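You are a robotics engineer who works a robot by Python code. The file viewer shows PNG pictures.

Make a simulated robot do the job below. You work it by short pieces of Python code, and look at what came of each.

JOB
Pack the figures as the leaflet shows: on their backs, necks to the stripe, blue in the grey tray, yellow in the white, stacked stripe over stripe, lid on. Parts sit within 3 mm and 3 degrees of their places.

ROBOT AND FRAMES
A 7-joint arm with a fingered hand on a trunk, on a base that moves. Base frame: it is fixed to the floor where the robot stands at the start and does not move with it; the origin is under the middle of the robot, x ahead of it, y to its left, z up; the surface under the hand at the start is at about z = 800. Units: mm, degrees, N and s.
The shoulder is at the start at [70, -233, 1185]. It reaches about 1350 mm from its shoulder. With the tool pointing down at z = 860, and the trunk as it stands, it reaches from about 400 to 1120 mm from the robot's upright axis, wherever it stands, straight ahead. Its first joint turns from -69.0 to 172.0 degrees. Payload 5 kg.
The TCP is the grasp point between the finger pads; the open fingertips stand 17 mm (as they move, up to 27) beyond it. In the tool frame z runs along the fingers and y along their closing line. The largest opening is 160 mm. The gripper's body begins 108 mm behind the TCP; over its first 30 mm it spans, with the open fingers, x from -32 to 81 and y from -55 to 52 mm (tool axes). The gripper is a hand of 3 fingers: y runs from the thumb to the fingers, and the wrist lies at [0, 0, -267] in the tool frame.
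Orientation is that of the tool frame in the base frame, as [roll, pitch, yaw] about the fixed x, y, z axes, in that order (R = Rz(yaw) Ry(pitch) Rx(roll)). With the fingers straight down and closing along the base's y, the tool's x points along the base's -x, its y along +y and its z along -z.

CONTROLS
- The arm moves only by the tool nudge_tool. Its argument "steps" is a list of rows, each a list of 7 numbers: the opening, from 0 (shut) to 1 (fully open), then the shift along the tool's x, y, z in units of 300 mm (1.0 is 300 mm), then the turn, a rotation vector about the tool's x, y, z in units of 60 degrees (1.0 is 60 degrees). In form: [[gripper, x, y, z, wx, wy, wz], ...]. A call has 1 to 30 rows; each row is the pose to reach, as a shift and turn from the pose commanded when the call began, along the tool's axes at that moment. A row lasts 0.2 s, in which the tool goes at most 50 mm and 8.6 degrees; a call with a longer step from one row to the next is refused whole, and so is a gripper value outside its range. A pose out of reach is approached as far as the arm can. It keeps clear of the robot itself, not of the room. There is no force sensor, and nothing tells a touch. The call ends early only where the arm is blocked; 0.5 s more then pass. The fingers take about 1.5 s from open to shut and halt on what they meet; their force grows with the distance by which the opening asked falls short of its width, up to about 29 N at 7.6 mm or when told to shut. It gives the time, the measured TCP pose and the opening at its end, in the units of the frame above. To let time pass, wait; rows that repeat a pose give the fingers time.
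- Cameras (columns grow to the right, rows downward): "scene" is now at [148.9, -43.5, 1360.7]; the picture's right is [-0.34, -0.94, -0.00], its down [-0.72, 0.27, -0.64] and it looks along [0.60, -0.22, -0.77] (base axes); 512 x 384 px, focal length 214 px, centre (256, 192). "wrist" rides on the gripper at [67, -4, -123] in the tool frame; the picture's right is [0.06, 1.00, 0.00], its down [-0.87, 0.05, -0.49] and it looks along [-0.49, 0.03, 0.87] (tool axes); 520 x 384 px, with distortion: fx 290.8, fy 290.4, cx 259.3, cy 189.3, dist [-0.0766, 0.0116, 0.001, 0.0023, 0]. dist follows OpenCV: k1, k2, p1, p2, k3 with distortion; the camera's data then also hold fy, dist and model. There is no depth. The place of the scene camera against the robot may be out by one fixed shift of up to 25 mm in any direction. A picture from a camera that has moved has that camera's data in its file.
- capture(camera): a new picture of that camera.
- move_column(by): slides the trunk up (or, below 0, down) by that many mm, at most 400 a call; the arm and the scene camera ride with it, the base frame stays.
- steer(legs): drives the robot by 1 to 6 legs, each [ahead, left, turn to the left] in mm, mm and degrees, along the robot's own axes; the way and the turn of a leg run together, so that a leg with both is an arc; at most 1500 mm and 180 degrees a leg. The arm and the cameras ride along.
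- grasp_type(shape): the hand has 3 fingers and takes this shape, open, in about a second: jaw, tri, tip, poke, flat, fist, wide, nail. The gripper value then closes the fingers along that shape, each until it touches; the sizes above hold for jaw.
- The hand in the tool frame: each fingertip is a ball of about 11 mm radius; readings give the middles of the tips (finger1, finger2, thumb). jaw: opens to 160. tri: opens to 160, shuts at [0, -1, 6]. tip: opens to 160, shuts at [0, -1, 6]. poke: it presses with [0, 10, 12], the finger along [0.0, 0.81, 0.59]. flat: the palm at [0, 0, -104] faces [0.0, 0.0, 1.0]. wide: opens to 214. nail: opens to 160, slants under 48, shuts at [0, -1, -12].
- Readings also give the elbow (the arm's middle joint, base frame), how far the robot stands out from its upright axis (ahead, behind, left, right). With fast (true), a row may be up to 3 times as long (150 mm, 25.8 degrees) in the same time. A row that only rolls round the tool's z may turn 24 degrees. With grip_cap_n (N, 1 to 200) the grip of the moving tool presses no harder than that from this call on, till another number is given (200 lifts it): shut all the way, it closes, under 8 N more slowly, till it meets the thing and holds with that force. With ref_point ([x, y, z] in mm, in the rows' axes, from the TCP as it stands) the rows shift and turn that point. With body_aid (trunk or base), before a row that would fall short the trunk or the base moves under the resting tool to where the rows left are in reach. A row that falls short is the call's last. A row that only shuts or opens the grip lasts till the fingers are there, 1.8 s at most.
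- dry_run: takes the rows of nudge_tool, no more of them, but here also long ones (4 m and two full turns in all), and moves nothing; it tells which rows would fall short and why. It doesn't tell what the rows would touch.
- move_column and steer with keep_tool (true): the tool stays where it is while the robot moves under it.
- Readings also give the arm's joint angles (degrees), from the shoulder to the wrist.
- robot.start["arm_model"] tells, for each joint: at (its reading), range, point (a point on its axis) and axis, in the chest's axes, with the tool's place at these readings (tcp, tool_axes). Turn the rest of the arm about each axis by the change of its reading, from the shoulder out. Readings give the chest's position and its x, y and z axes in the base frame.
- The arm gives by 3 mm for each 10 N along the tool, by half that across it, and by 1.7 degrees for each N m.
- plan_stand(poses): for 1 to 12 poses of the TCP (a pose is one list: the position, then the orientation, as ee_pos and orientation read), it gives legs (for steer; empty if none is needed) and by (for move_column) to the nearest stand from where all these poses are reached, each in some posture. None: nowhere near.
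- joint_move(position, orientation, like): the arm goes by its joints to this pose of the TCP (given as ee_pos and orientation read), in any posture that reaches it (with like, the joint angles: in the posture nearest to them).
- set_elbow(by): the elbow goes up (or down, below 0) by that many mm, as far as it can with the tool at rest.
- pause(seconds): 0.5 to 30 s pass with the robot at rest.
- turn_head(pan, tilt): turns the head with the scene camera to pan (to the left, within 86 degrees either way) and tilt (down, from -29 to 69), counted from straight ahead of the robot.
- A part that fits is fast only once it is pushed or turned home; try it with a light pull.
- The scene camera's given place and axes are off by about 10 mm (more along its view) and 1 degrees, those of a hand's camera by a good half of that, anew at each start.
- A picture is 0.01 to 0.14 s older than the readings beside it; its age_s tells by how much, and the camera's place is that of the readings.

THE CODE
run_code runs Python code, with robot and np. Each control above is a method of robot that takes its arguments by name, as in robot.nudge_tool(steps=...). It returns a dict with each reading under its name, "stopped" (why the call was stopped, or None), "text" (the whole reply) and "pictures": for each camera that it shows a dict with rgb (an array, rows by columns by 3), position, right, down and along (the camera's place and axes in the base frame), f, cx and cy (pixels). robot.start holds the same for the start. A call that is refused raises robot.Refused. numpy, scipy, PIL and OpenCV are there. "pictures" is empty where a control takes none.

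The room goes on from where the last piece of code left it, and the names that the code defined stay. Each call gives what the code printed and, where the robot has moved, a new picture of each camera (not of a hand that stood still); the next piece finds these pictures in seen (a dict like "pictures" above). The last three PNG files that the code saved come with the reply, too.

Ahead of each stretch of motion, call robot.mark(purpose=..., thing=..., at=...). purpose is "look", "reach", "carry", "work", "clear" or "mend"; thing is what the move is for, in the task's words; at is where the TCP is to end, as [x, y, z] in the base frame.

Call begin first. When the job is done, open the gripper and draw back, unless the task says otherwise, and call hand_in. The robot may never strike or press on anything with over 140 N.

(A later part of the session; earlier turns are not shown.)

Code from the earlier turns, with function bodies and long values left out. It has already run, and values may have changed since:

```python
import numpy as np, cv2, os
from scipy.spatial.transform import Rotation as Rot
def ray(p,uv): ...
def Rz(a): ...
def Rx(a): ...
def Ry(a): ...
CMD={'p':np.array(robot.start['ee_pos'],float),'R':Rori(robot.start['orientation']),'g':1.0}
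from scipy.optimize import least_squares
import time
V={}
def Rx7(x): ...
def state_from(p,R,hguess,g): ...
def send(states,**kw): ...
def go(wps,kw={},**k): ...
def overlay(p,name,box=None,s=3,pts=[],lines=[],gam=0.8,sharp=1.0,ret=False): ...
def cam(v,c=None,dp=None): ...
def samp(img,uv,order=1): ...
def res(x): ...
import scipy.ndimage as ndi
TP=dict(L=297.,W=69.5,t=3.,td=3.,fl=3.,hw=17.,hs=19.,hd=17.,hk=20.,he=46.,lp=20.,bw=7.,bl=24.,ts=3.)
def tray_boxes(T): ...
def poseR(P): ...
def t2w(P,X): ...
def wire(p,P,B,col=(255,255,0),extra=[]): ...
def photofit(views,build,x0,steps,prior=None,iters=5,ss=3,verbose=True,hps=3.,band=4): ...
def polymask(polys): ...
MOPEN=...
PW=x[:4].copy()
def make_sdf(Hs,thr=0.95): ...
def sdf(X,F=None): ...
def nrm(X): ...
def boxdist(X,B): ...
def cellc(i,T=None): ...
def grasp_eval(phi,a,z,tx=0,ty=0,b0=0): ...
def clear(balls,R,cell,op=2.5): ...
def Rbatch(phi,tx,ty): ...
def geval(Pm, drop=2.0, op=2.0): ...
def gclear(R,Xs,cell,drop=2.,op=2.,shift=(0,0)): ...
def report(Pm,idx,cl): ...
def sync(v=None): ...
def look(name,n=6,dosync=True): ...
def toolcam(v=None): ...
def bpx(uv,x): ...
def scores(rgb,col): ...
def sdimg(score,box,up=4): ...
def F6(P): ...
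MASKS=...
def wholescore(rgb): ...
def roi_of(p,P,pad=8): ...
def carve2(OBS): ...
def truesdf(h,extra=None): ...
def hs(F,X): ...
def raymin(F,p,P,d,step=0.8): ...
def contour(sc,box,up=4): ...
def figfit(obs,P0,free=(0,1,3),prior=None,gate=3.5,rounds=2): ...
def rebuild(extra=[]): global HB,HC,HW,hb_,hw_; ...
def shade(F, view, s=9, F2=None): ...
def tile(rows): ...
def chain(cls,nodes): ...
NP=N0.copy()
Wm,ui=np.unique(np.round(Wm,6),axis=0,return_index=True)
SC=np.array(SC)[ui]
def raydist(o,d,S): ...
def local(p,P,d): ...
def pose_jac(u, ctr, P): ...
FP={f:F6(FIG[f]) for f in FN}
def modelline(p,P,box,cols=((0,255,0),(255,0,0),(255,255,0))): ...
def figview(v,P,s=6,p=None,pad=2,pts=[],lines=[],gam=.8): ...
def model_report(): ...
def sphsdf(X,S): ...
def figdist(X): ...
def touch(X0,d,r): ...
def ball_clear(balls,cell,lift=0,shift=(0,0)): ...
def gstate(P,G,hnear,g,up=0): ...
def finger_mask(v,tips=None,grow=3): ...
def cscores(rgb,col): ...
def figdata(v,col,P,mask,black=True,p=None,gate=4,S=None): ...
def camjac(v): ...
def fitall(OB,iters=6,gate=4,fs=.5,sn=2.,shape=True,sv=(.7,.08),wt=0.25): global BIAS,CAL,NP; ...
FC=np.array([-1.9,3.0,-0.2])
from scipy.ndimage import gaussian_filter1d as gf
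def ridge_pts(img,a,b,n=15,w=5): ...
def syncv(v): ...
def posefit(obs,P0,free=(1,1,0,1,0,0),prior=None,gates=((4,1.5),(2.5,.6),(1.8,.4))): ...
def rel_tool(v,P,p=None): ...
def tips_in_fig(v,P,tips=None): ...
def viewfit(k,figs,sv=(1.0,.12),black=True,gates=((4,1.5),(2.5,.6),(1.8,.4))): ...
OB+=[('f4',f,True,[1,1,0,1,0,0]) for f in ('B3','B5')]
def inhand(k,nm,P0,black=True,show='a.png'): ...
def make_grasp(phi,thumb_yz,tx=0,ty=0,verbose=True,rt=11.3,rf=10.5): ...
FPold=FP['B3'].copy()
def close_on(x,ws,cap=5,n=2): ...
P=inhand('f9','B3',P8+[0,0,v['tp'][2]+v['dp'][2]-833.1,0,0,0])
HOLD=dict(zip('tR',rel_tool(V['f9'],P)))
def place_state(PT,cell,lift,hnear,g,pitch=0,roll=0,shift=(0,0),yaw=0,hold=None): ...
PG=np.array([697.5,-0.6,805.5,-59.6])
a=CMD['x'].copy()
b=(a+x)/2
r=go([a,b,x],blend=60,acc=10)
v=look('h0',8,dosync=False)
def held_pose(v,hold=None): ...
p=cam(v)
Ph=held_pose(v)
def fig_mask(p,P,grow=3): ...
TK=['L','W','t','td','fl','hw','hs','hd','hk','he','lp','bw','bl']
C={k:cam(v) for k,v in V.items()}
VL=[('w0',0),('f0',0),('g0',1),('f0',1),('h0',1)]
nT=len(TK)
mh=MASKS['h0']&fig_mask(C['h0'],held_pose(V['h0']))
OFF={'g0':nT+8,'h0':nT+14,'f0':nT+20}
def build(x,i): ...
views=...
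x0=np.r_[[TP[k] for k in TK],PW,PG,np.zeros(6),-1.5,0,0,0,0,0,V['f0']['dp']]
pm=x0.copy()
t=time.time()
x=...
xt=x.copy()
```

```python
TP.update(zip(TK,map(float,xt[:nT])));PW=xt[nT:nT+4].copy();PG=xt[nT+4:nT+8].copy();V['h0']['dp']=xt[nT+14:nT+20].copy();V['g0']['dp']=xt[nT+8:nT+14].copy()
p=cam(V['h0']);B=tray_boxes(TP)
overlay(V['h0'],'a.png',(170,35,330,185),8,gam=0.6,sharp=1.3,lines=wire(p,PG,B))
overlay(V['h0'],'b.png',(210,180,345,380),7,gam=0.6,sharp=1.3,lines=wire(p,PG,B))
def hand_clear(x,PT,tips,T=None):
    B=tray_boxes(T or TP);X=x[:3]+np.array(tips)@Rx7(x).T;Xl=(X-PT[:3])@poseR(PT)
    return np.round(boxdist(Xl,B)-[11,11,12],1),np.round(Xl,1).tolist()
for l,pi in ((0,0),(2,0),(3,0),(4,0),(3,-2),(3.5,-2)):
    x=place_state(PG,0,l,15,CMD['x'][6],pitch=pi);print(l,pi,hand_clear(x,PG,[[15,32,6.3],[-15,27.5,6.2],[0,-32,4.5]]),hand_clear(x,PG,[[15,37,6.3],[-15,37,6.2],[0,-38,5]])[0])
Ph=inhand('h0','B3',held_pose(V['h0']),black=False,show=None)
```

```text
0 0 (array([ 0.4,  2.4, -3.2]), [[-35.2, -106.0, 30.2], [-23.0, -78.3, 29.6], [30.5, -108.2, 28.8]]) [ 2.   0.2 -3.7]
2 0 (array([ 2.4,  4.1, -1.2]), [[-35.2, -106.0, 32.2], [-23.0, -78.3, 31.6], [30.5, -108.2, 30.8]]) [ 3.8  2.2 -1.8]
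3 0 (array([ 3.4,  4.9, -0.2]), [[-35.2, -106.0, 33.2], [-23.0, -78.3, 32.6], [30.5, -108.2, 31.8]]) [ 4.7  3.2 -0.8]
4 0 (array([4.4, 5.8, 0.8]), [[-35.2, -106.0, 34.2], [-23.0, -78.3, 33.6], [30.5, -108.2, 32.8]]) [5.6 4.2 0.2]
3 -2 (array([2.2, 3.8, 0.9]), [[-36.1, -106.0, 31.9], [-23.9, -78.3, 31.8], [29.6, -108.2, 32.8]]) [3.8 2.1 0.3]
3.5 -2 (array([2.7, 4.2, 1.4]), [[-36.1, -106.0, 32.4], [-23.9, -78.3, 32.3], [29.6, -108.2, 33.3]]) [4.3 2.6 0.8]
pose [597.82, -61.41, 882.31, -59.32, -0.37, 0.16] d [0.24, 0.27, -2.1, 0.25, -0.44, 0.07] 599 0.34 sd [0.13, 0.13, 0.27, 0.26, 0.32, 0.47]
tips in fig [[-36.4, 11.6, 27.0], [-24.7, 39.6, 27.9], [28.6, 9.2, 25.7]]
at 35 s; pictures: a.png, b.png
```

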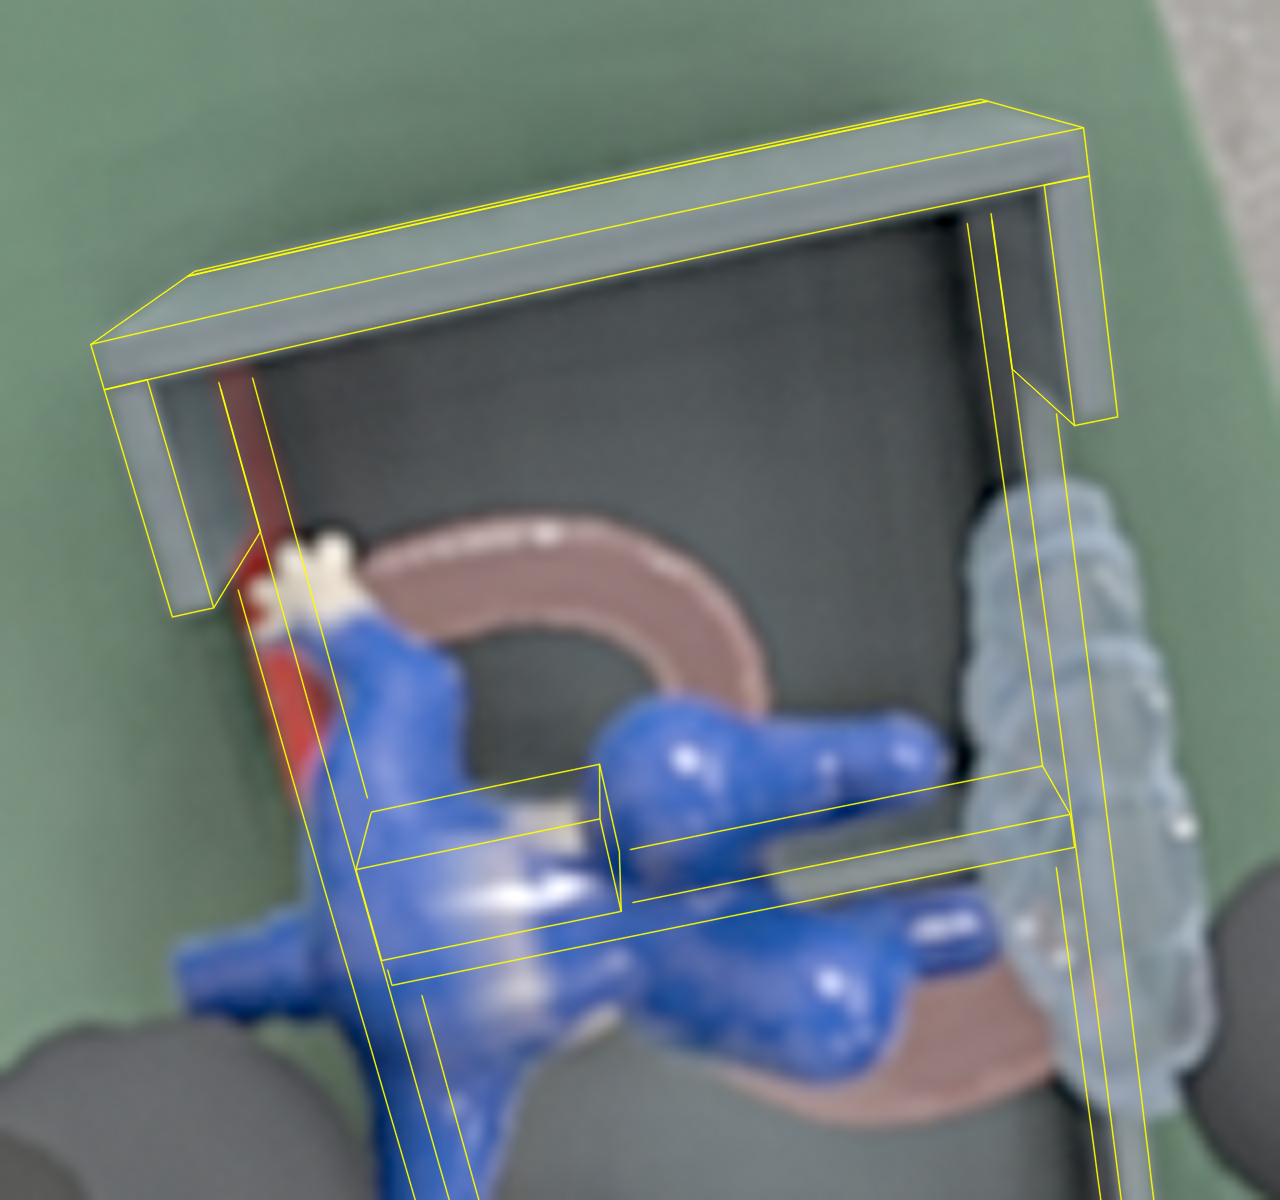

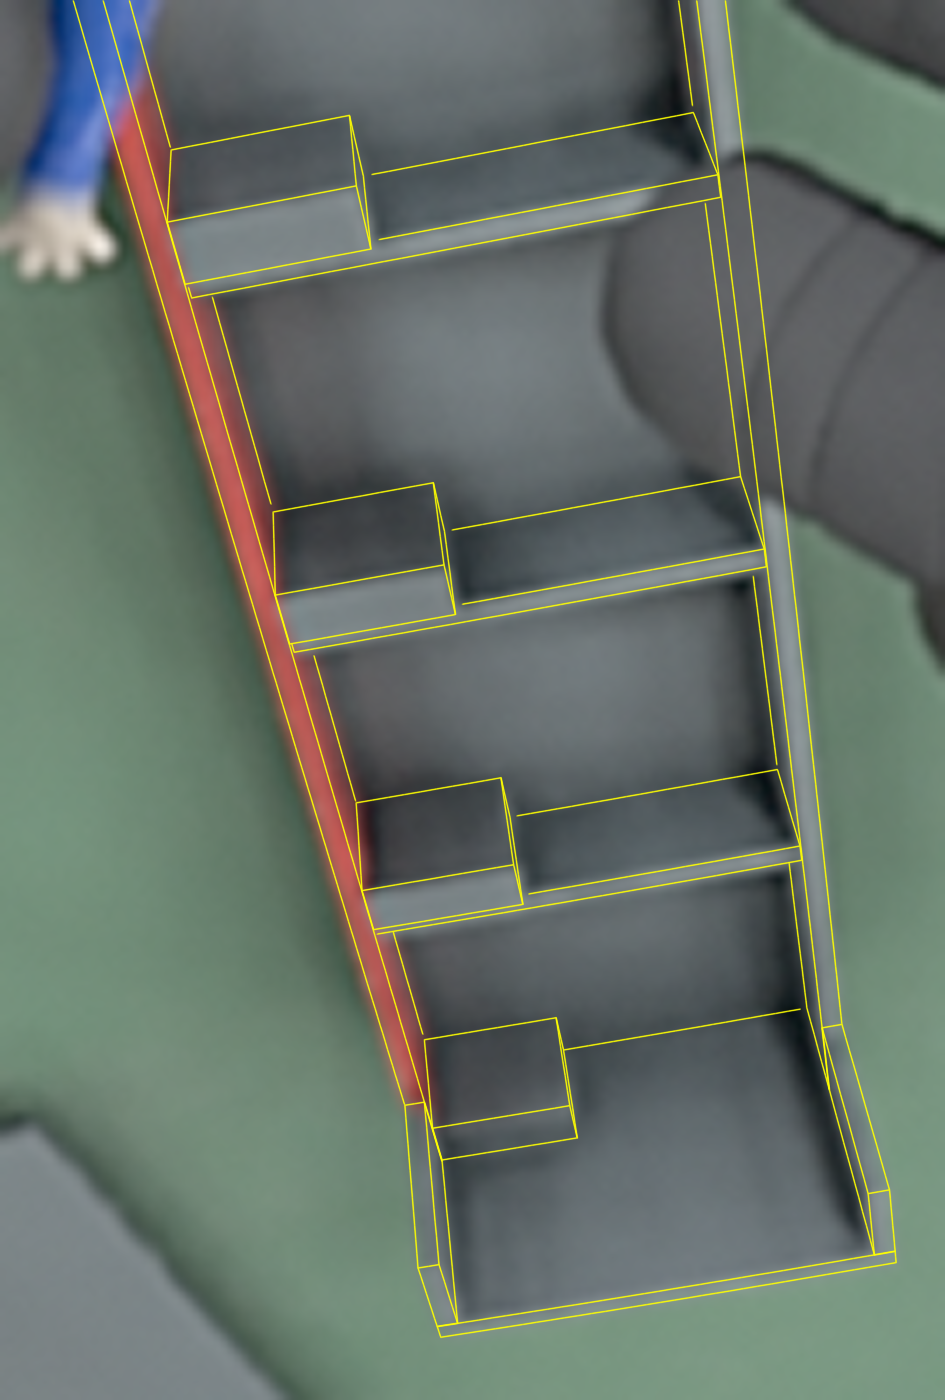

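```python
TP['W']=67.6
def trayfit(k,PT,mask,objs_extra=[],iters=5,sv=(1.2,.15),x0=None,ss=2,verbose=False,free_yaw=False):
    """refine the view's own pose against the known tray"""
    v=V[k];B=tray_boxes(TP)
    def build(x,i): return cam(v,dp=x),[(PT,B,'t')]+objs_extra
    x,sd=photofit([dict(v=v,mask=mask,sqrt=True)],build,np.zeros(6) if x0 is None else x0,[.4,.4,.4,.1,.1,.1],prior=(np.zeros(6),[sv[0]]*3+[sv[1]]*3),iters=iters,ss=ss,verbose=verbose)
    v['dp']=x;return np.round(x,2).tolist()
def in_cell(P,PT,cell):
    Rl=poseR(PT).T@poseR(P);c=poseR(PT).T@(t2w(P,FC)-PT[:3])-cellc(cell)
    a=least_squares(lambda a:Rot.from_matrix(poseR([0,0,0,*a]).T@Rl).as_rotvec(),[0,0,0]).x
    return np.round(np.r_[c,a],1).tolist()
syncv(V['h0'])
x=place_state(PG,0,17,15,CMD['x'][6],pitch=-2)
r=go([x],acc=7);print(r['fingertips'])
v=look('h1',8,dosync=False);MASKS['h1']=finger_mask(v);v['dp']=np.zeros(6)
print(trayfit('h1',PG,MASKS['h1']&fig_mask(cam(v),held_pose(v))))
p=cam(v);Ph=held_pose(v);print('in cell',in_cell(Ph,PG,0))
overlay(v,'a.png',(130,10,390,384),3.6,lines=wire(p,PG,tray_boxes(TP))+modelline(p,Ph,roi_of(p,Ph)),gam=0.65)
```

```text
t 36.4 cmd [ 6.1084e+02 -4.9550e+01  8.5731e+02  1.5230e+01 -7.5000e-01  3.5000e-01
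  2.1000e-01] err [1.46 0.05 1.39 0.07 0.05 0.15] w 37.7 q [10.6, 130.1, -46.6, 131.2, -42.1, 12.0, 10.2]
[[15.3, 31.3, 7.6], [-14.8, 27.5, 6.3], [0.4, -32.0, 5.7]]
h1 settled [611.51, -49.89, 856.72, 15.3, -0.75, 0.57] err [0.68, -0.34, -0.59, 0.07, -0.0, 0.22] tips [[15.3, 31.3, 7.6], [-14.8, 27.5, 6.3], [0.4, -32.0, 5.7]]
[-0.44, -0.0, 0.8, 0.46, 0.33, 0.02]
in cell [0.1, -0.1, 17.3, 0.1, -0.3, -1.4]
at 36 s; pictures: scene, wrist, a.png
```

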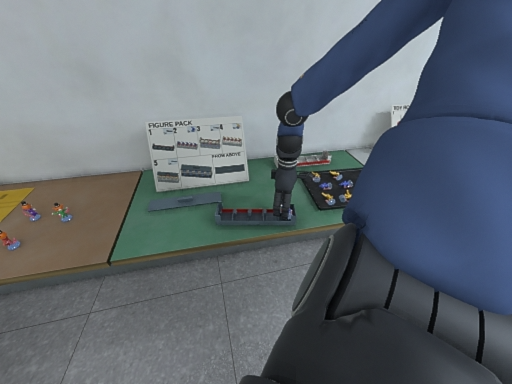

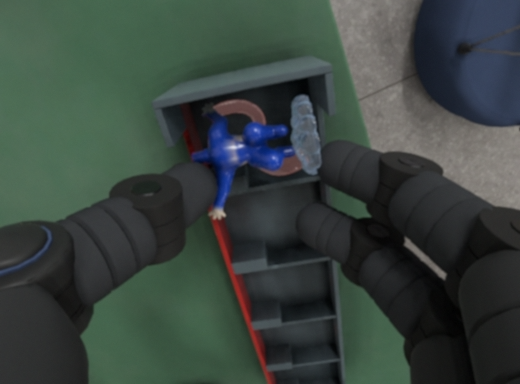

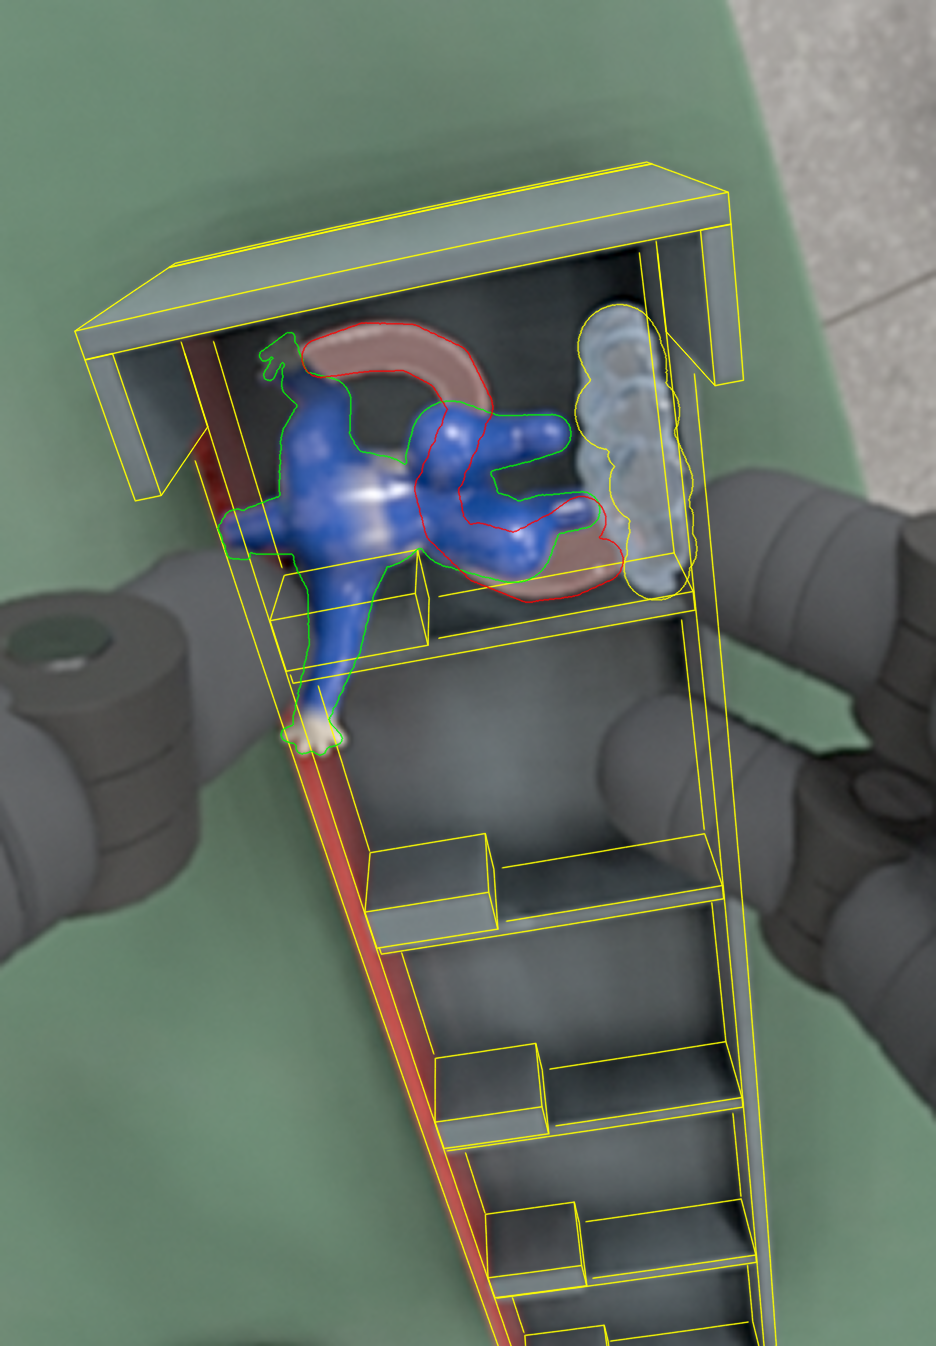

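```python
syncv(V['h1'])
x=place_state(PG,0,2.8,15,CMD['x'][6],pitch=-2)
r=go([x],acc=3);print(r['fingertips'])
v=look('h2',8,dosync=False);MASKS['h2']=finger_mask(v);v['dp']=np.zeros(6)
print(trayfit('h2',PG,MASKS['h2']&fig_mask(cam(v),held_pose(v))))
p=cam(v);Ph=held_pose(v);print('in cell',in_cell(Ph,PG,0))
overlay(v,'a.png',(130,10,390,384),3.6,lines=wire(p,PG,tray_boxes(TP))+modelline(p,Ph,roi_of(p,Ph)),gam=0.65)
```

```text
t 37.6 cmd [ 6.1084e+02 -4.9550e+01  8.4311e+02  1.5230e+01 -7.5000e-01  3.5000e-01
  2.1000e-01] err [-0.54  1.05  2.59 -0.43  0.55 -0.45] w 37.7 q [10.6, 128.9, -47.5, 131.4, -41.4, 9.7, 10.4]
[[15.3, 31.3, 7.6], [-14.8, 27.5, 6.3], [0.0, -31.7, 5.3]]
h2 settled [611.66, -48.7, 843.85, 15.05, -0.16, -0.11] err [0.82, 0.85, 0.75, -0.17, 0.58, -0.46] tips [[15.3, 31.3, 7.6], [-14.8, 27.5, 6.3], [0.0, -31.7, 5.3]]
[-0.93, -0.52, 0.13, 0.43, 0.32, -0.05]
in cell [-0.3, 0.2, 3.6, -0.2, 0.2, -2.2]
at 38 s; pictures: scene, wrist, a.png
```

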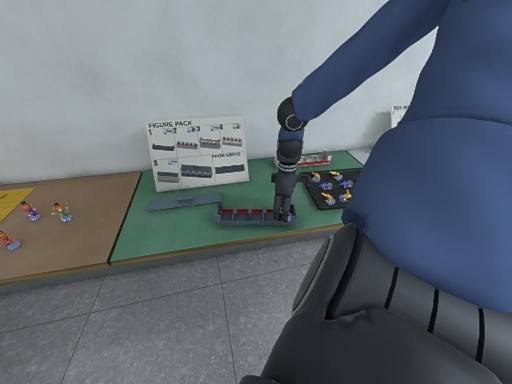

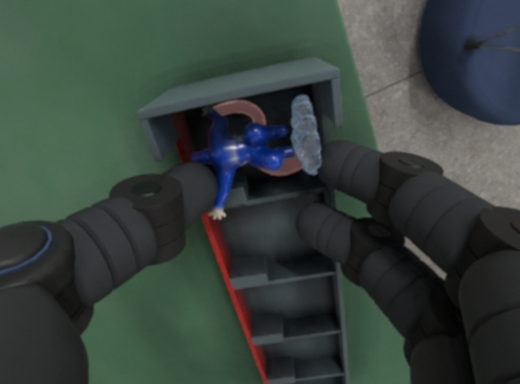

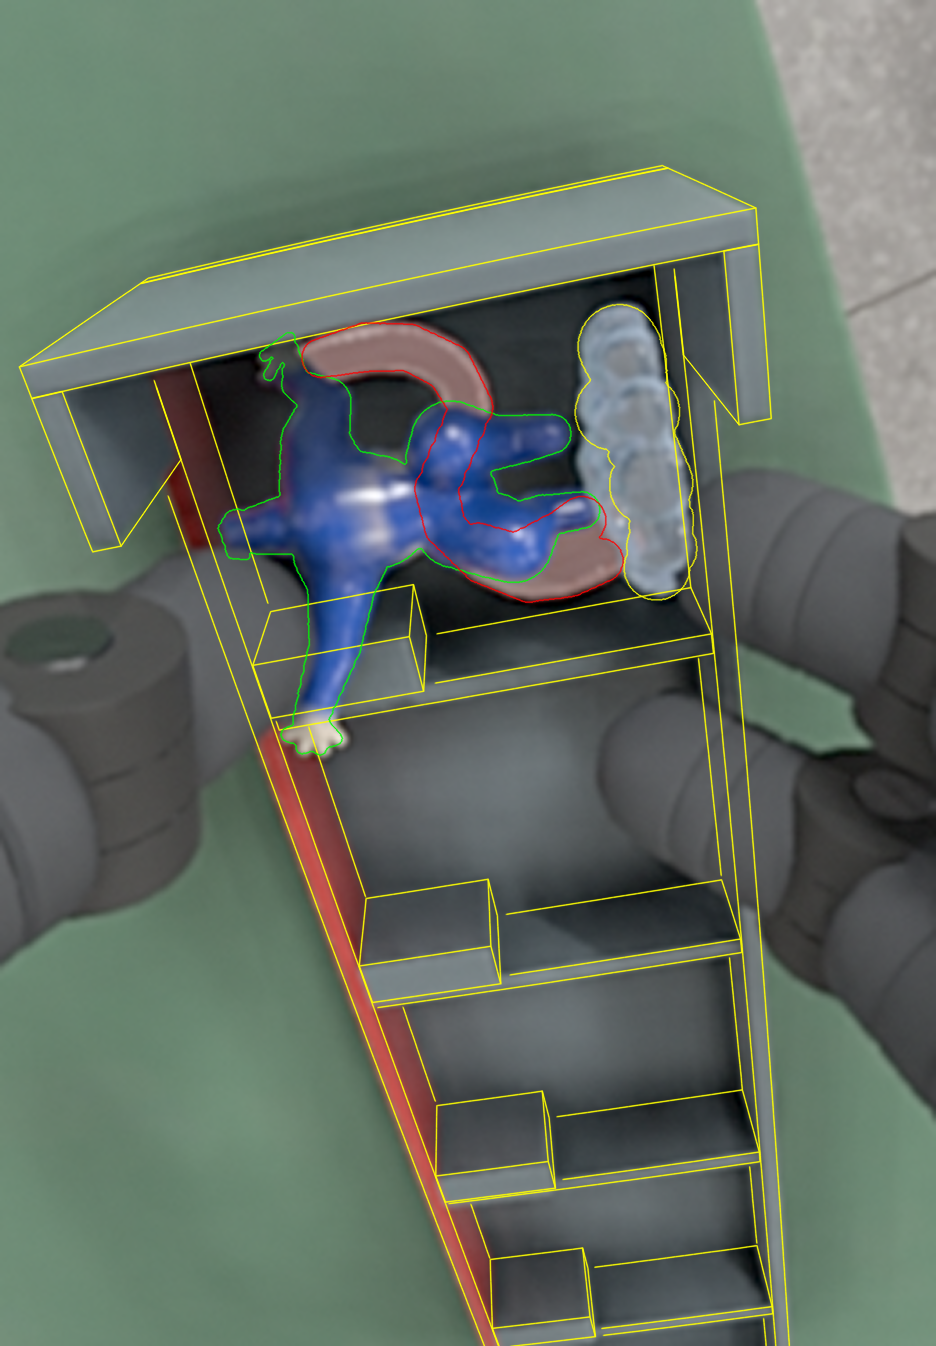

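```python
x0=CMD['x'].copy();st=[]
for dz,w in zip([1.0,1.3,1.3,1.3,1.5,4,10,18,24,27],[34,39,44,49,54,58,58,58,58,58]):
    s_=x0.copy();s_[2]+=dz;s_[6]=w/160;st.append(s_)
robot.mark(purpose='clear',thing='blue figure',at=[float(q) for q in st[-1][:3]])
r=send(st);print(r['fingertips'])
v=look('h3',8,dosync=False);MASKS['h3']=finger_mask(v);v['dp']=np.zeros(6)
def cell_pose(PT,cell): return np.r_[t2w(PT,cellc(cell)-FC),PT[3],0,0]
P0_=cell_pose(PG,0)
print(trayfit('h3',PG,MASKS['h3']&fig_mask(cam(v),P0_,6)))
p=cam(v);P,n,e,sd=posefit([(v,p,'B3',MASKS['h3'],False)],P0_);print('in cell',in_cell(P,PG,0),n,e)
P6,n,e,sd=posefit([(v,p,'B3',MASKS['h3'],False)],P,(1,1,1,1,1,1));print('in cell',in_cell(P6,PG,0),n,e)
overlay(v,'a.png',(130,10,390,300),4.5,lines=wire(p,PG,tray_boxes(TP))+modelline(p,P,roi_of(p,P)),gam=0.65)
```

```text
t 40.7 cmd [ 6.1084e+02 -4.9550e+01  8.7011e+02  1.5230e+01 -7.5000e-01  3.5000e-01
  3.6000e-01] err [-0.14  0.45 -0.21 -0.43  0.55 -0.45] w 57.4 q [11.9, 131.2, -46.8, 131.9, -42.0, 12.4, 10.6]
[[15.3, 39.3, 6.5], [-15.2, 39.1, 5.6], [0.7, -41.0, 4.9]]
h3 settled [611.87, -47.91, 869.07, 15.08, -0.19, -0.12] err [1.03, 1.64, -1.03, -0.15, 0.56, -0.47] tips [[15.3, 39.3, 6.5], [-15.2, 39.1, 5.6], [0.7, -41.0, 4.9]]
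[-0.88, -1.85, 0.29, 0.26, 0.07, 0.2]
in cell [-2.3, 0.7, -0.0, 2.7, 0.0, 0.0] 252 1.12
in cell [-4.4, -4.9, 14.3, 7.7, -9.2, 9.5] 348 0.88
at 41 s; pictures: scene, wrist, a.png
```

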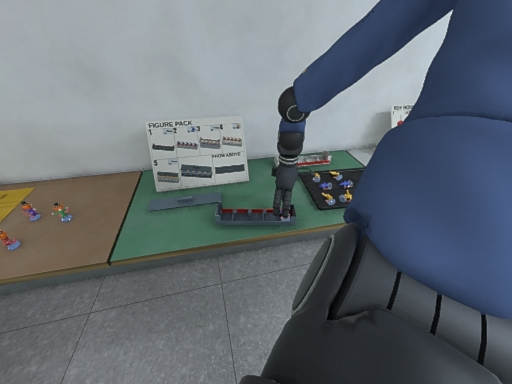

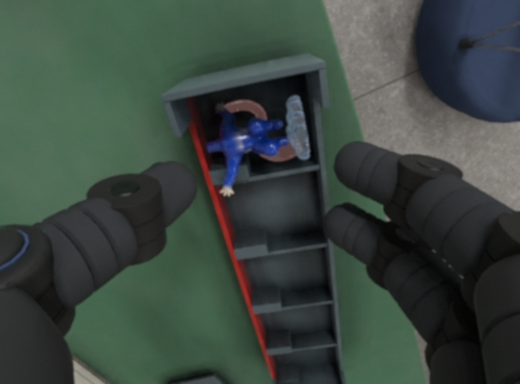

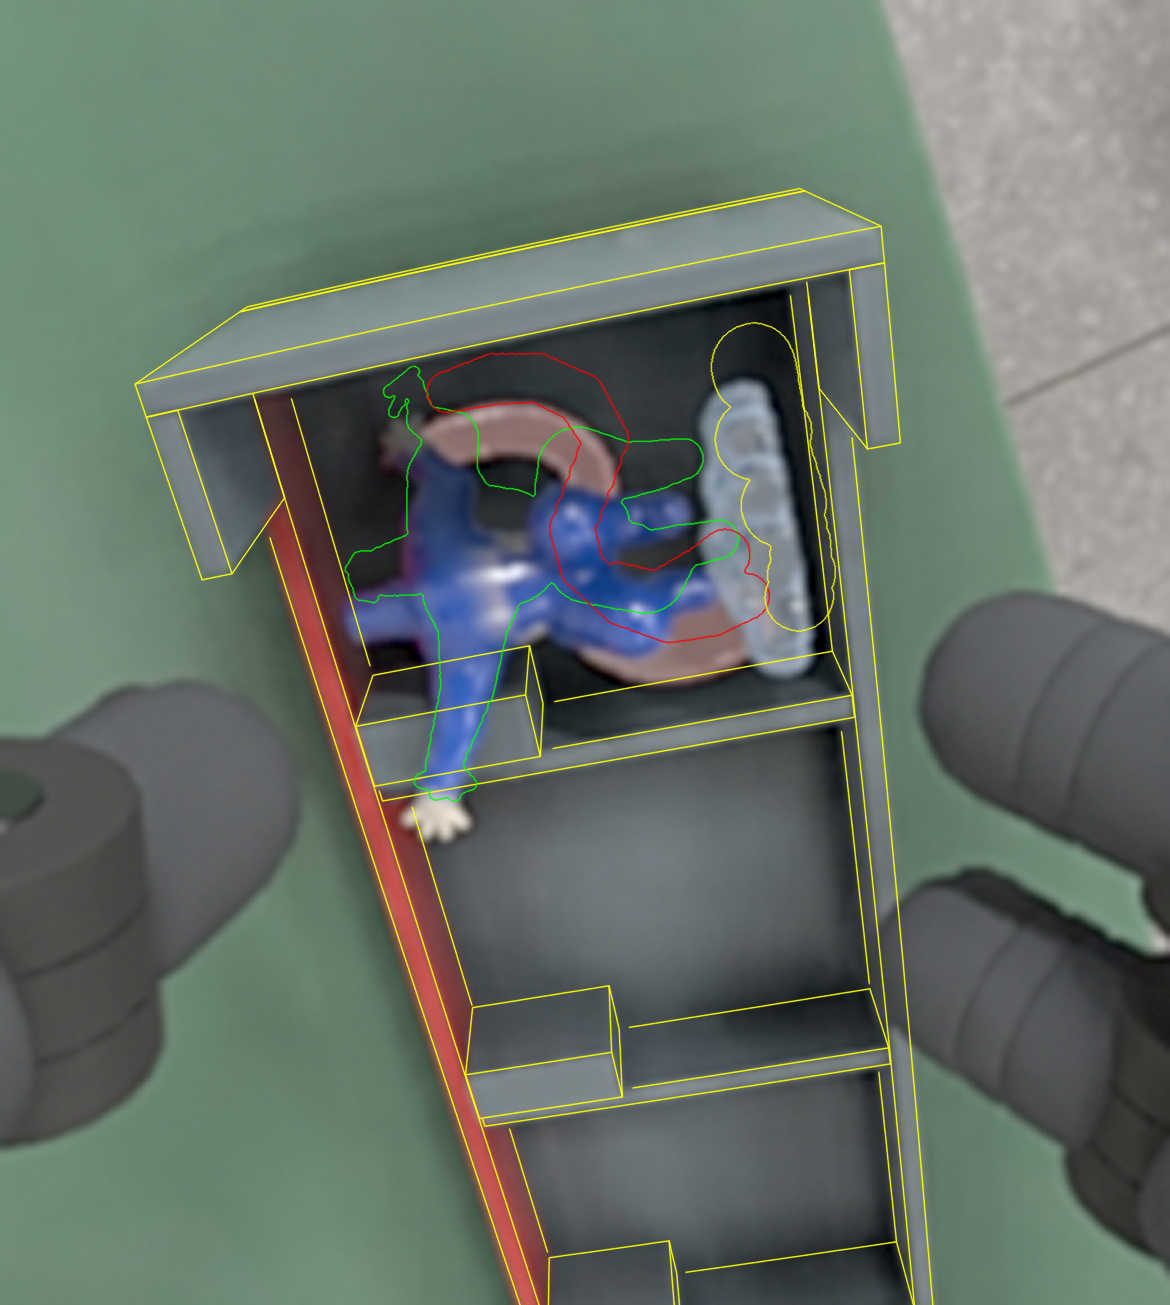

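```python
def robustfit(obs,P0,free=(1,1,0,1,0,0),grid=(-6,-3,0,3,6),prior=None):
    best=[]
    for dy in grid:
        for dx in (-2.5,2.5):
            Q=np.array(P0,float);Q[:3]+=poseR(Q)@[dx,dy,0]
            try: P,n,e,sd=posefit(obs,Q,free,prior=prior,gates=((5,2),(2.5,.6)))
            except Exception as ex: continue
            best.append((n/(e+.3),P))
    best.sort(key=lambda b:-b[0])
    return posefit(obs,best[0][1],free,prior=prior,gates=((2.5,.6),(1.8,.4)))
obs=[(v,p,'B3',MASKS['h3'],False)]
P,n,e,sd=robustfit(obs,P0_);print('in cell',in_cell(P,PG,0),n,e)
P6,n,e,sd=posefit(obs,P,(1,1,0,1,1,1));print('in cell',in_cell(P6,PG,0),n,e)
P6,n,e,sd=posefit(obs,P,(1,1,1,1,1,1));print('in cell',in_cell(P6,PG,0),n,e)
overlay(v,'a.png',(160,50,350,210),7,lines=wire(p,PG,tray_boxes(TP))+modelline(p,P,roi_of(p,P)),gam=0.6)
```

```text
in cell [-0.1, 6.2, -0.0, 2.3, 0.0, 0.0] 532 0.51
in cell [-0.3, 6.1, 0.0, 2.5, -0.3, 0.7] 532 0.5
in cell [0.1, 7.1, -3.4, 1.7, -0.5, 0.2] 525 0.34
at 41 s; pictures: a.png
```

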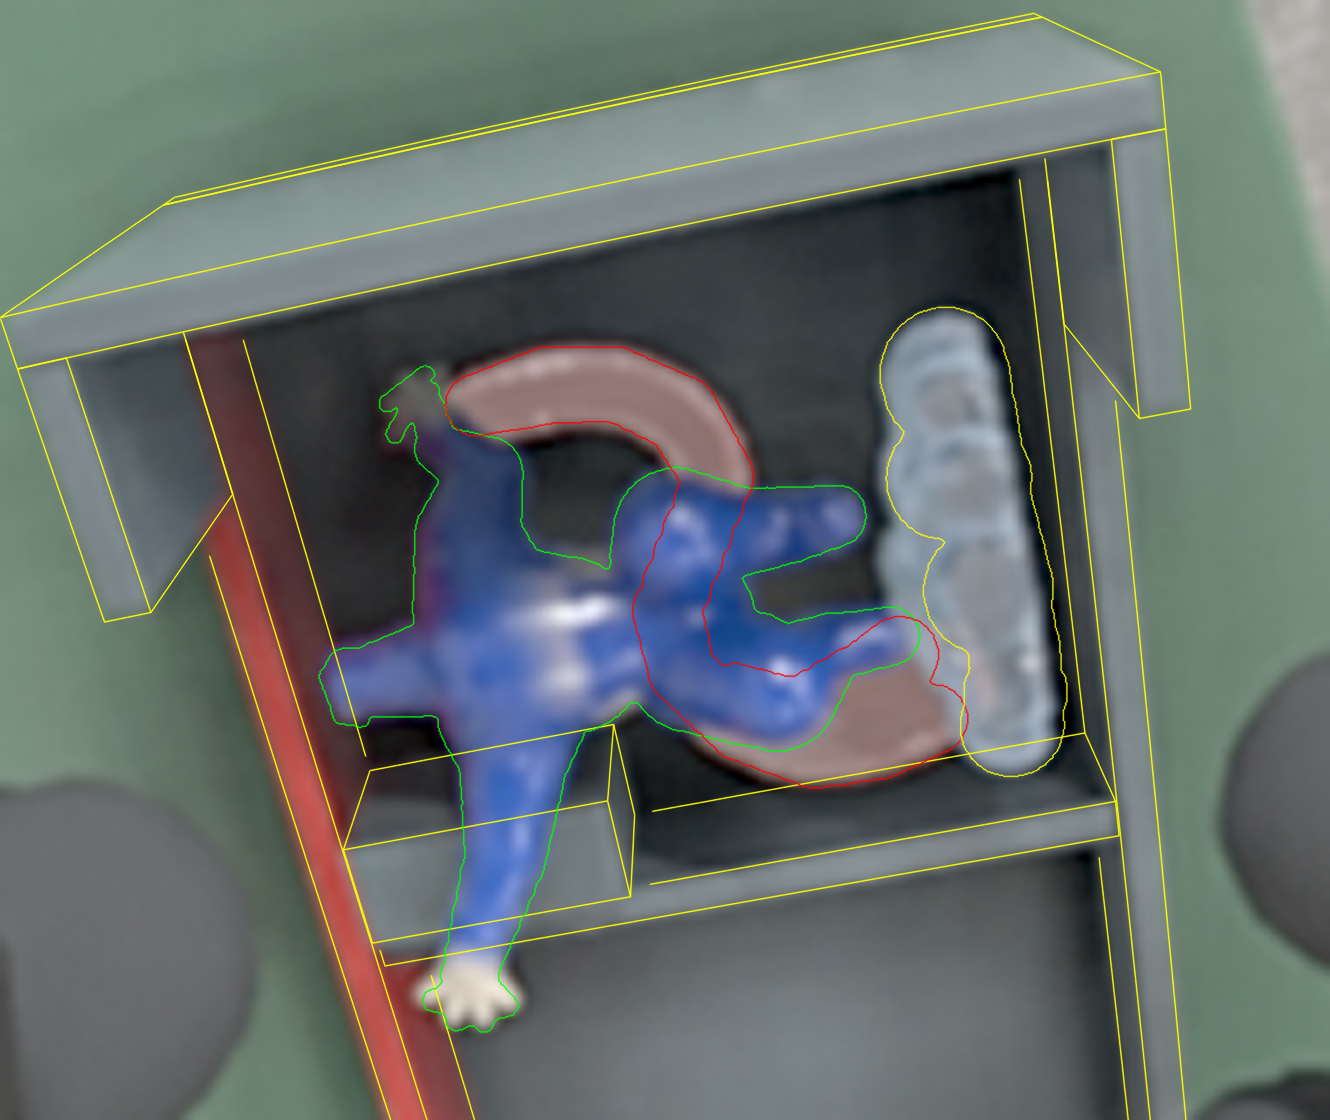

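```python
PB3=P.copy();PB3[:3]+=poseR(PB3)@[0.1,0.4,0]
GR_=make_grasp(78,(9.5,29.2),tx=0.3)
syncv(V['h3'])
x=gstate(PB3,GR_,15,58/160);print(np.round(x,1),hand_clear(x,PG,[[15,39.3,6.3],[-15,39.2,6.2],[0,-41,5]]),hand_clear(x,PG,[[15,32,6.3],[-15,28,6.2],[0,-32,5]])[0])
robot.mark(purpose='mend',thing='blue figure',at=[float(q) for q in x[:3]])
a=x.copy();a[2]+=10
r=go([a,x],acc=4,blend=6)
def tray_look(k,PT,figs,held=False,show=True,n=8):
    v=look(k,n,dosync=False);MASKS[k]=finger_mask(v);v['dp']=np.zeros(6);m=MASKS[k].copy()
    for P in figs: m&=fig_mask(cam(v),P,5)
    if held: m&=fig_mask(cam(v),held_pose(v),3)
    print('dp',trayfit(k,PT,m));return v
v=tray_look('h4',PG,[PB3]);p=cam(v);obs=[(v,p,'B3',MASKS['h4'],False)]
P,n,e,sd=posefit(obs,PB3);print('in cell',in_cell(P,PG,0),n,e,np.round(tips_in_fig(v,P),1).tolist())
P2,n,e,sd=posefit(obs+[(V['h3'],cam(V['h3']),'B3',MASKS['h3'],False)],PB3,(1,1,1,1,0,0));print('two views',in_cell(P2,PG,0),n,e)
overlay(v,'a.png',(130,50,380,260),5,lines=wire(p,PG,tray_boxes(TP))+modelline(p,P,roi_of(p,P)),gam=0.6)
```

```text
phi 78 w 43.6 gaps [ 0. inf] balls [[-38.7, 8.4, 27.7], [-32.4, 37.8, 27.7], [28.4, 9.5, 29.2]] nt [ 0.83 -0.49  0.25] nf [[-0.99, 0.07, 0.13], None]
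[ 6.139e+02 -4.630e+01  8.436e+02  2.060e+01  3.000e-01  0.000e+00
  4.000e-01] (array([5. , 2.6, 1.9]), [[-43.7, -103.8, 31.5], [-38.5, -74.2, 31.6], [38.0, -102.6, 33.2]]) [2.  2.2 1.3]
t 42.1 cmd [ 6.1388e+02 -4.6300e+01  8.4356e+02  2.0610e+01  3.0000e-01  0.0000e+00
  3.6000e-01] err [ 0.12 -0.3   1.64 -0.31  0.2   0.2 ] w 57.4 q [9.9, 128.8, -46.5, 132.0, -41.9, 8.8, 6.0]
h4 settled [614.78, -46.35, 844.43, 20.28, 0.55, 0.22] err [0.89, -0.05, 0.87, -0.33, 0.25, 0.22] tips [[15.3, 39.3, 6.5], [-15.2, 39.1, 5.6], [0.7, -41.0, 4.9]]
dp [-1.25, -0.62, -0.62, 0.44, 0.34, 0.28]
in cell [-0.1, 6.0, -0.0, 2.5, 0.0, 0.0] 640 0.7 [[-45.0, 9.7, 27.8], [-38.3, 39.4, 28.5], [36.6, 6.9, 29.3]]
two views [0.1, 7.4, -3.7, 1.5, 0.0, 0.0] 1162 0.4
at 42 s; pictures: scene, wrist, a.png
```

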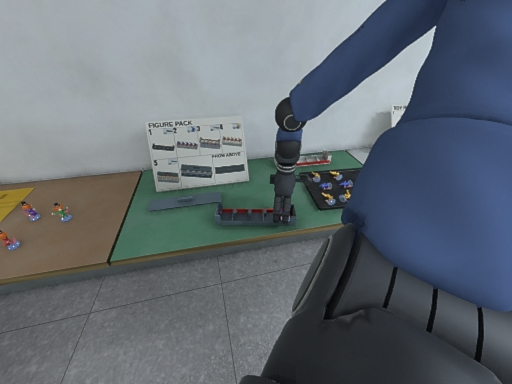

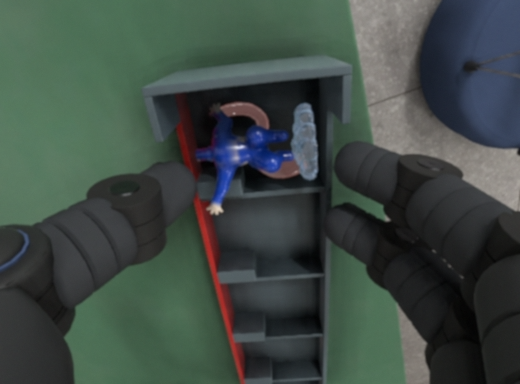

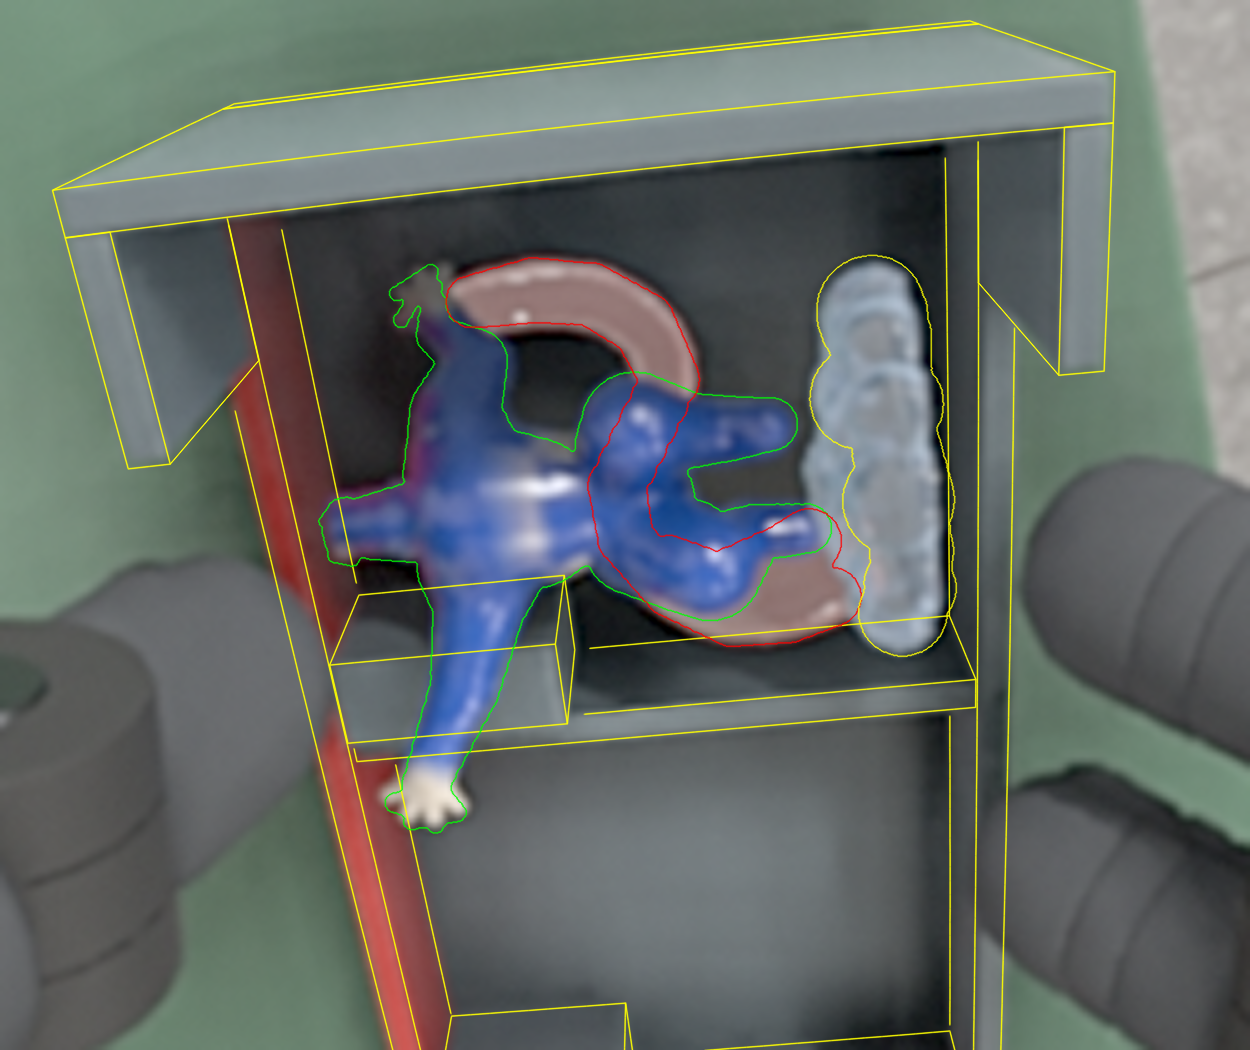

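```python
def model_edges(p,P,S=None,step=1.5):
    """visible outline points (uv, outward normal) for each class"""
    S=Wm@NP if S is None else S;box=roi_of(p,P,3)
    if box[2]-box[0]<5 or box[3]-box[1]<5: return [(np.zeros((0,2)),np.zeros((0,2)))]*3
    u,w=np.meshgrid(np.arange(box[0],box[2],1.),np.arange(box[1],box[3],1.));o,dd=local(p,P,ray(p,np.c_[u.ravel(),w.ravel()]))
    r=[raydist(o,dd,S[SC==j]) for j in range(3)];sd=[a[0].reshape(u.shape).astype(np.float32) for a in r];dep=[a[3].reshape(u.shape) for a in r];out=[]
    mm=np.linalg.norm(p['position']-P[:3])/290
    for j in range(3):
        a=cv2.resize(sd[j],None,fx=4,fy=4,interpolation=cv2.INTER_LINEAR)<0
        cs,_=cv2.findContours(a.astype(np.uint8),cv2.RETR_LIST,cv2.CHAIN_APPROX_NONE)
        q=[c[::int(step*4),0] for c in cs if len(c)>20]
        if not q: out.append((np.zeros((0,2)),np.zeros((0,2))));continue
        q=(np.vstack(q)+.5)/4-.5
        g=cv2.GaussianBlur(sd[j],(0,0),1.);n=np.c_[samp(np.gradient(g,axis=1),q),samp(np.gradient(g,axis=0),q)];nn=np.linalg.norm(n,axis=1);ok=nn>0.55*mm;n/=nn[:,None]+1e-9
        ok&=(q[:,0]>1)&(q[:,1]>1)&(q[:,0]<u.shape[1]-2)&(q[:,1]<u.shape[0]-2)&(samp(sd[j],q+3*n)>1.8*mm)
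        for k in range(3):
            if k==j: continue
            s=samp(sd[k],q);ok&=~((s<2.5*mm)&((samp(dep[k],q)<samp(dep[j],q)+3)|(j>0)|(s>-2.5*mm)))
        out.append((q[ok]+box[:2],n[ok]))
    return out
LABW=np.array([[.3,.59,.11],[1.0,-1.0,0],[-.4,-.4,.8]],np.float32)
def edgedata(v,P,mask,p=None,rng_=2.5,S=None,minstr=3.):
    p=p or cam(v);I=np.asarray(v['rgb'],np.float32)@LABW.T;out=[];ts=np.arange(-rng_-2,rng_+2.01,.2)
    for q,n in model_edges(p,P,S):
        if len(q):
            k=mask[np.clip(np.round(q[:,1]),0,383).astype(int),np.clip(np.round(q[:,0]),0,519).astype(int)];q,n=q[k],n[k]
        if not len(q): out.append(q);continue
        tn=np.c_[-n[:,1],n[:,0]]
        pr=sum(samp(I,q[:,None]+ts[None,:,None]*n[:,None]+a*tn[:,None]) for a in (-.6,0,.6))/3
        g=np.linalg.norm(gf(pr,3.,axis=1,order=1,mode='nearest'),axis=2)*5
        pk=(g[:,1:-1]>=g[:,:-2])&(g[:,1:-1]>g[:,2:]);sc=g[:,1:-1]*pk*np.exp(-.5*(ts[1:-1]/(rng_*.8))**2)*(np.abs(ts[1:-1])<=rng_)
        k=sc.argmax(1)+1;i=np.arange(len(q));a,b,c=g[i,k-1],g[i,k],g[i,k+1];t=ts[k]+.2*.5*(a-c)/np.minimum(a-2*b+c,-1e-6)
        ok=(b>minstr)&(sc.max(1)>0);out.append((q+t[:,None]*n)[ok])
    return out
figdata_thr=figdata
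def figdata_edge(v,col,P,mask,black=True,p=None,gate=4,S=None): return edgedata(v,P,mask,p,rng_=min(3,gate))
# refit the shape with gradient edges
figdata=figdata_edge;BIAS=np.zeros(6)
FP['B3']=FPold.copy();FP['B3b']=np.r_[431.6,-506.7,802,168.4,0,0]
OB=[o for o in OB if o[0]!='f7']+[('f7','B3b',True,[1,1,0,1,0,0]),('f7','B5',True,[1,1,0,1,0,0])]
t=time.time()
for gate,fs in ((2,.5),(2,.4),(2,.4)): vk=fitall(OB,gate=gate,fs=fs,sv=(1.0,.12),iters=4,wt=.35)
print(time.time()-t,{k:np.round(V[k]['dp'],2).tolist() for k in vk});model_report()
def fit2(obs,P0,free=(1,1,0,1,0,0),prior=None,gates=((3,1),(2.2,.5),(2,.4))):
    global figdata
    figdata=figdata_edge
    return posefit(obs,P0,free,prior,gates)
for k in ('f8','f9','h0','h1','h2'):
    v=V[k];Ph=held_pose(v);P,n,e,sd=fit2([(v,cam(v),'B3',MASKS[k],False)],Ph,(1,1,1,1,1,1));t_,R_=rel_tool(v,P);print(k,'in hand',np.round(t_,2),np.round(Rot.from_matrix(HOLD['R'].T@R_).as_rotvec(degrees=True),1),n,e)
for k in ('h3','h4'):
    v=V[k];P,n,e,sd=fit2([(v,cam(v),'B3',MASKS[k],False)],P2,(1,1,1,1,1,1));print(k,in_cell(P,PG,0),n,e)
```

```text
5468 median px 0.151 bias [-0.07  0.    0.07  0.    0.03  0.03] CAL [-2.61 -5.03 20.    0.17  0.12 -0.3   0.19]
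5511 median px 0.147 bias [-0.   -0.02  0.08  0.05  0.01  0.06] CAL [-2.6  -5.06 20.01  0.16  0.11 -0.31  0.19]
5475 median px 0.145 bias [-0.02 -0.    0.09  0.04  0.01  0.08] CAL [-2.58 -5.06 20.04  0.16  0.1  -0.32  0.19]
12.271953105926514 {'f0': [-0.04, 0.04, -0.87, 0.06, -0.01, 0.05], 'f1': [-0.31, 0.19, -0.25, -0.08, 0.13, -0.05], 'f2': [-0.54, -0.06, 0.21, -0.02, -0.06, -0.01], 'f3': [0.99, 0.05, -0.45, 0.0, 0.0, -0.04], 'f4': [-0.79, 0.88, 1.47, 0.02, 0.02, -0.01], 'f7': [1.08, -1.48, 0.38, 0.03, 0.05, -0.02], 'w0': [-1.61, 1.52, 0.06, 0.03, 0.03, 0.11]}
min [-28.8 -19.1   0.1] max [25.8 25.1 33. ]
disc x0 -24.47 yaw -0.55 pitch 1.19 centre [-24.4   1.7  16.7   3.7]
lowest 0 [ 13.6 -16.7   5.5   2.4] 3.1
lowest 1 [0.5 4.9 2.7 2.7] 0.1
lowest 2 [-24.   -1.2   4.6   4.1] 0.5
neck [[16.3, 0.1, 18.5, 3.6], [21.9, 0.1, 18.3, 2.7]] [24.1  0.1 18.2  0.9]
f8 in hand [17.34 -8.43 30.05] [-1.2  0.2  0.6] 388 0.16
f9 in hand [17.07 -8.4  30.26] [-0.6  0.2  0.5] 386 0.18
h0 in hand [16.76 -8.54 31.84] [-0.5  0.3  0.7] 363 0.23
h1 in hand [16.88 -8.54 31.54] [-0.8  0.4  0.7] 360 0.19
h2 in hand [16.83 -8.45 31.21] [-0.4  0.5  0.9] 370 0.25
h3 [0.4, 7.1, -3.3, 2.1, -0.2, 0.4] 335 0.22
h4 [0.2, 6.8, -2.7, 2.2, -0.2, 0.8] 401 0.24
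at 42 s; pictures: none, as the robot has not moved
```

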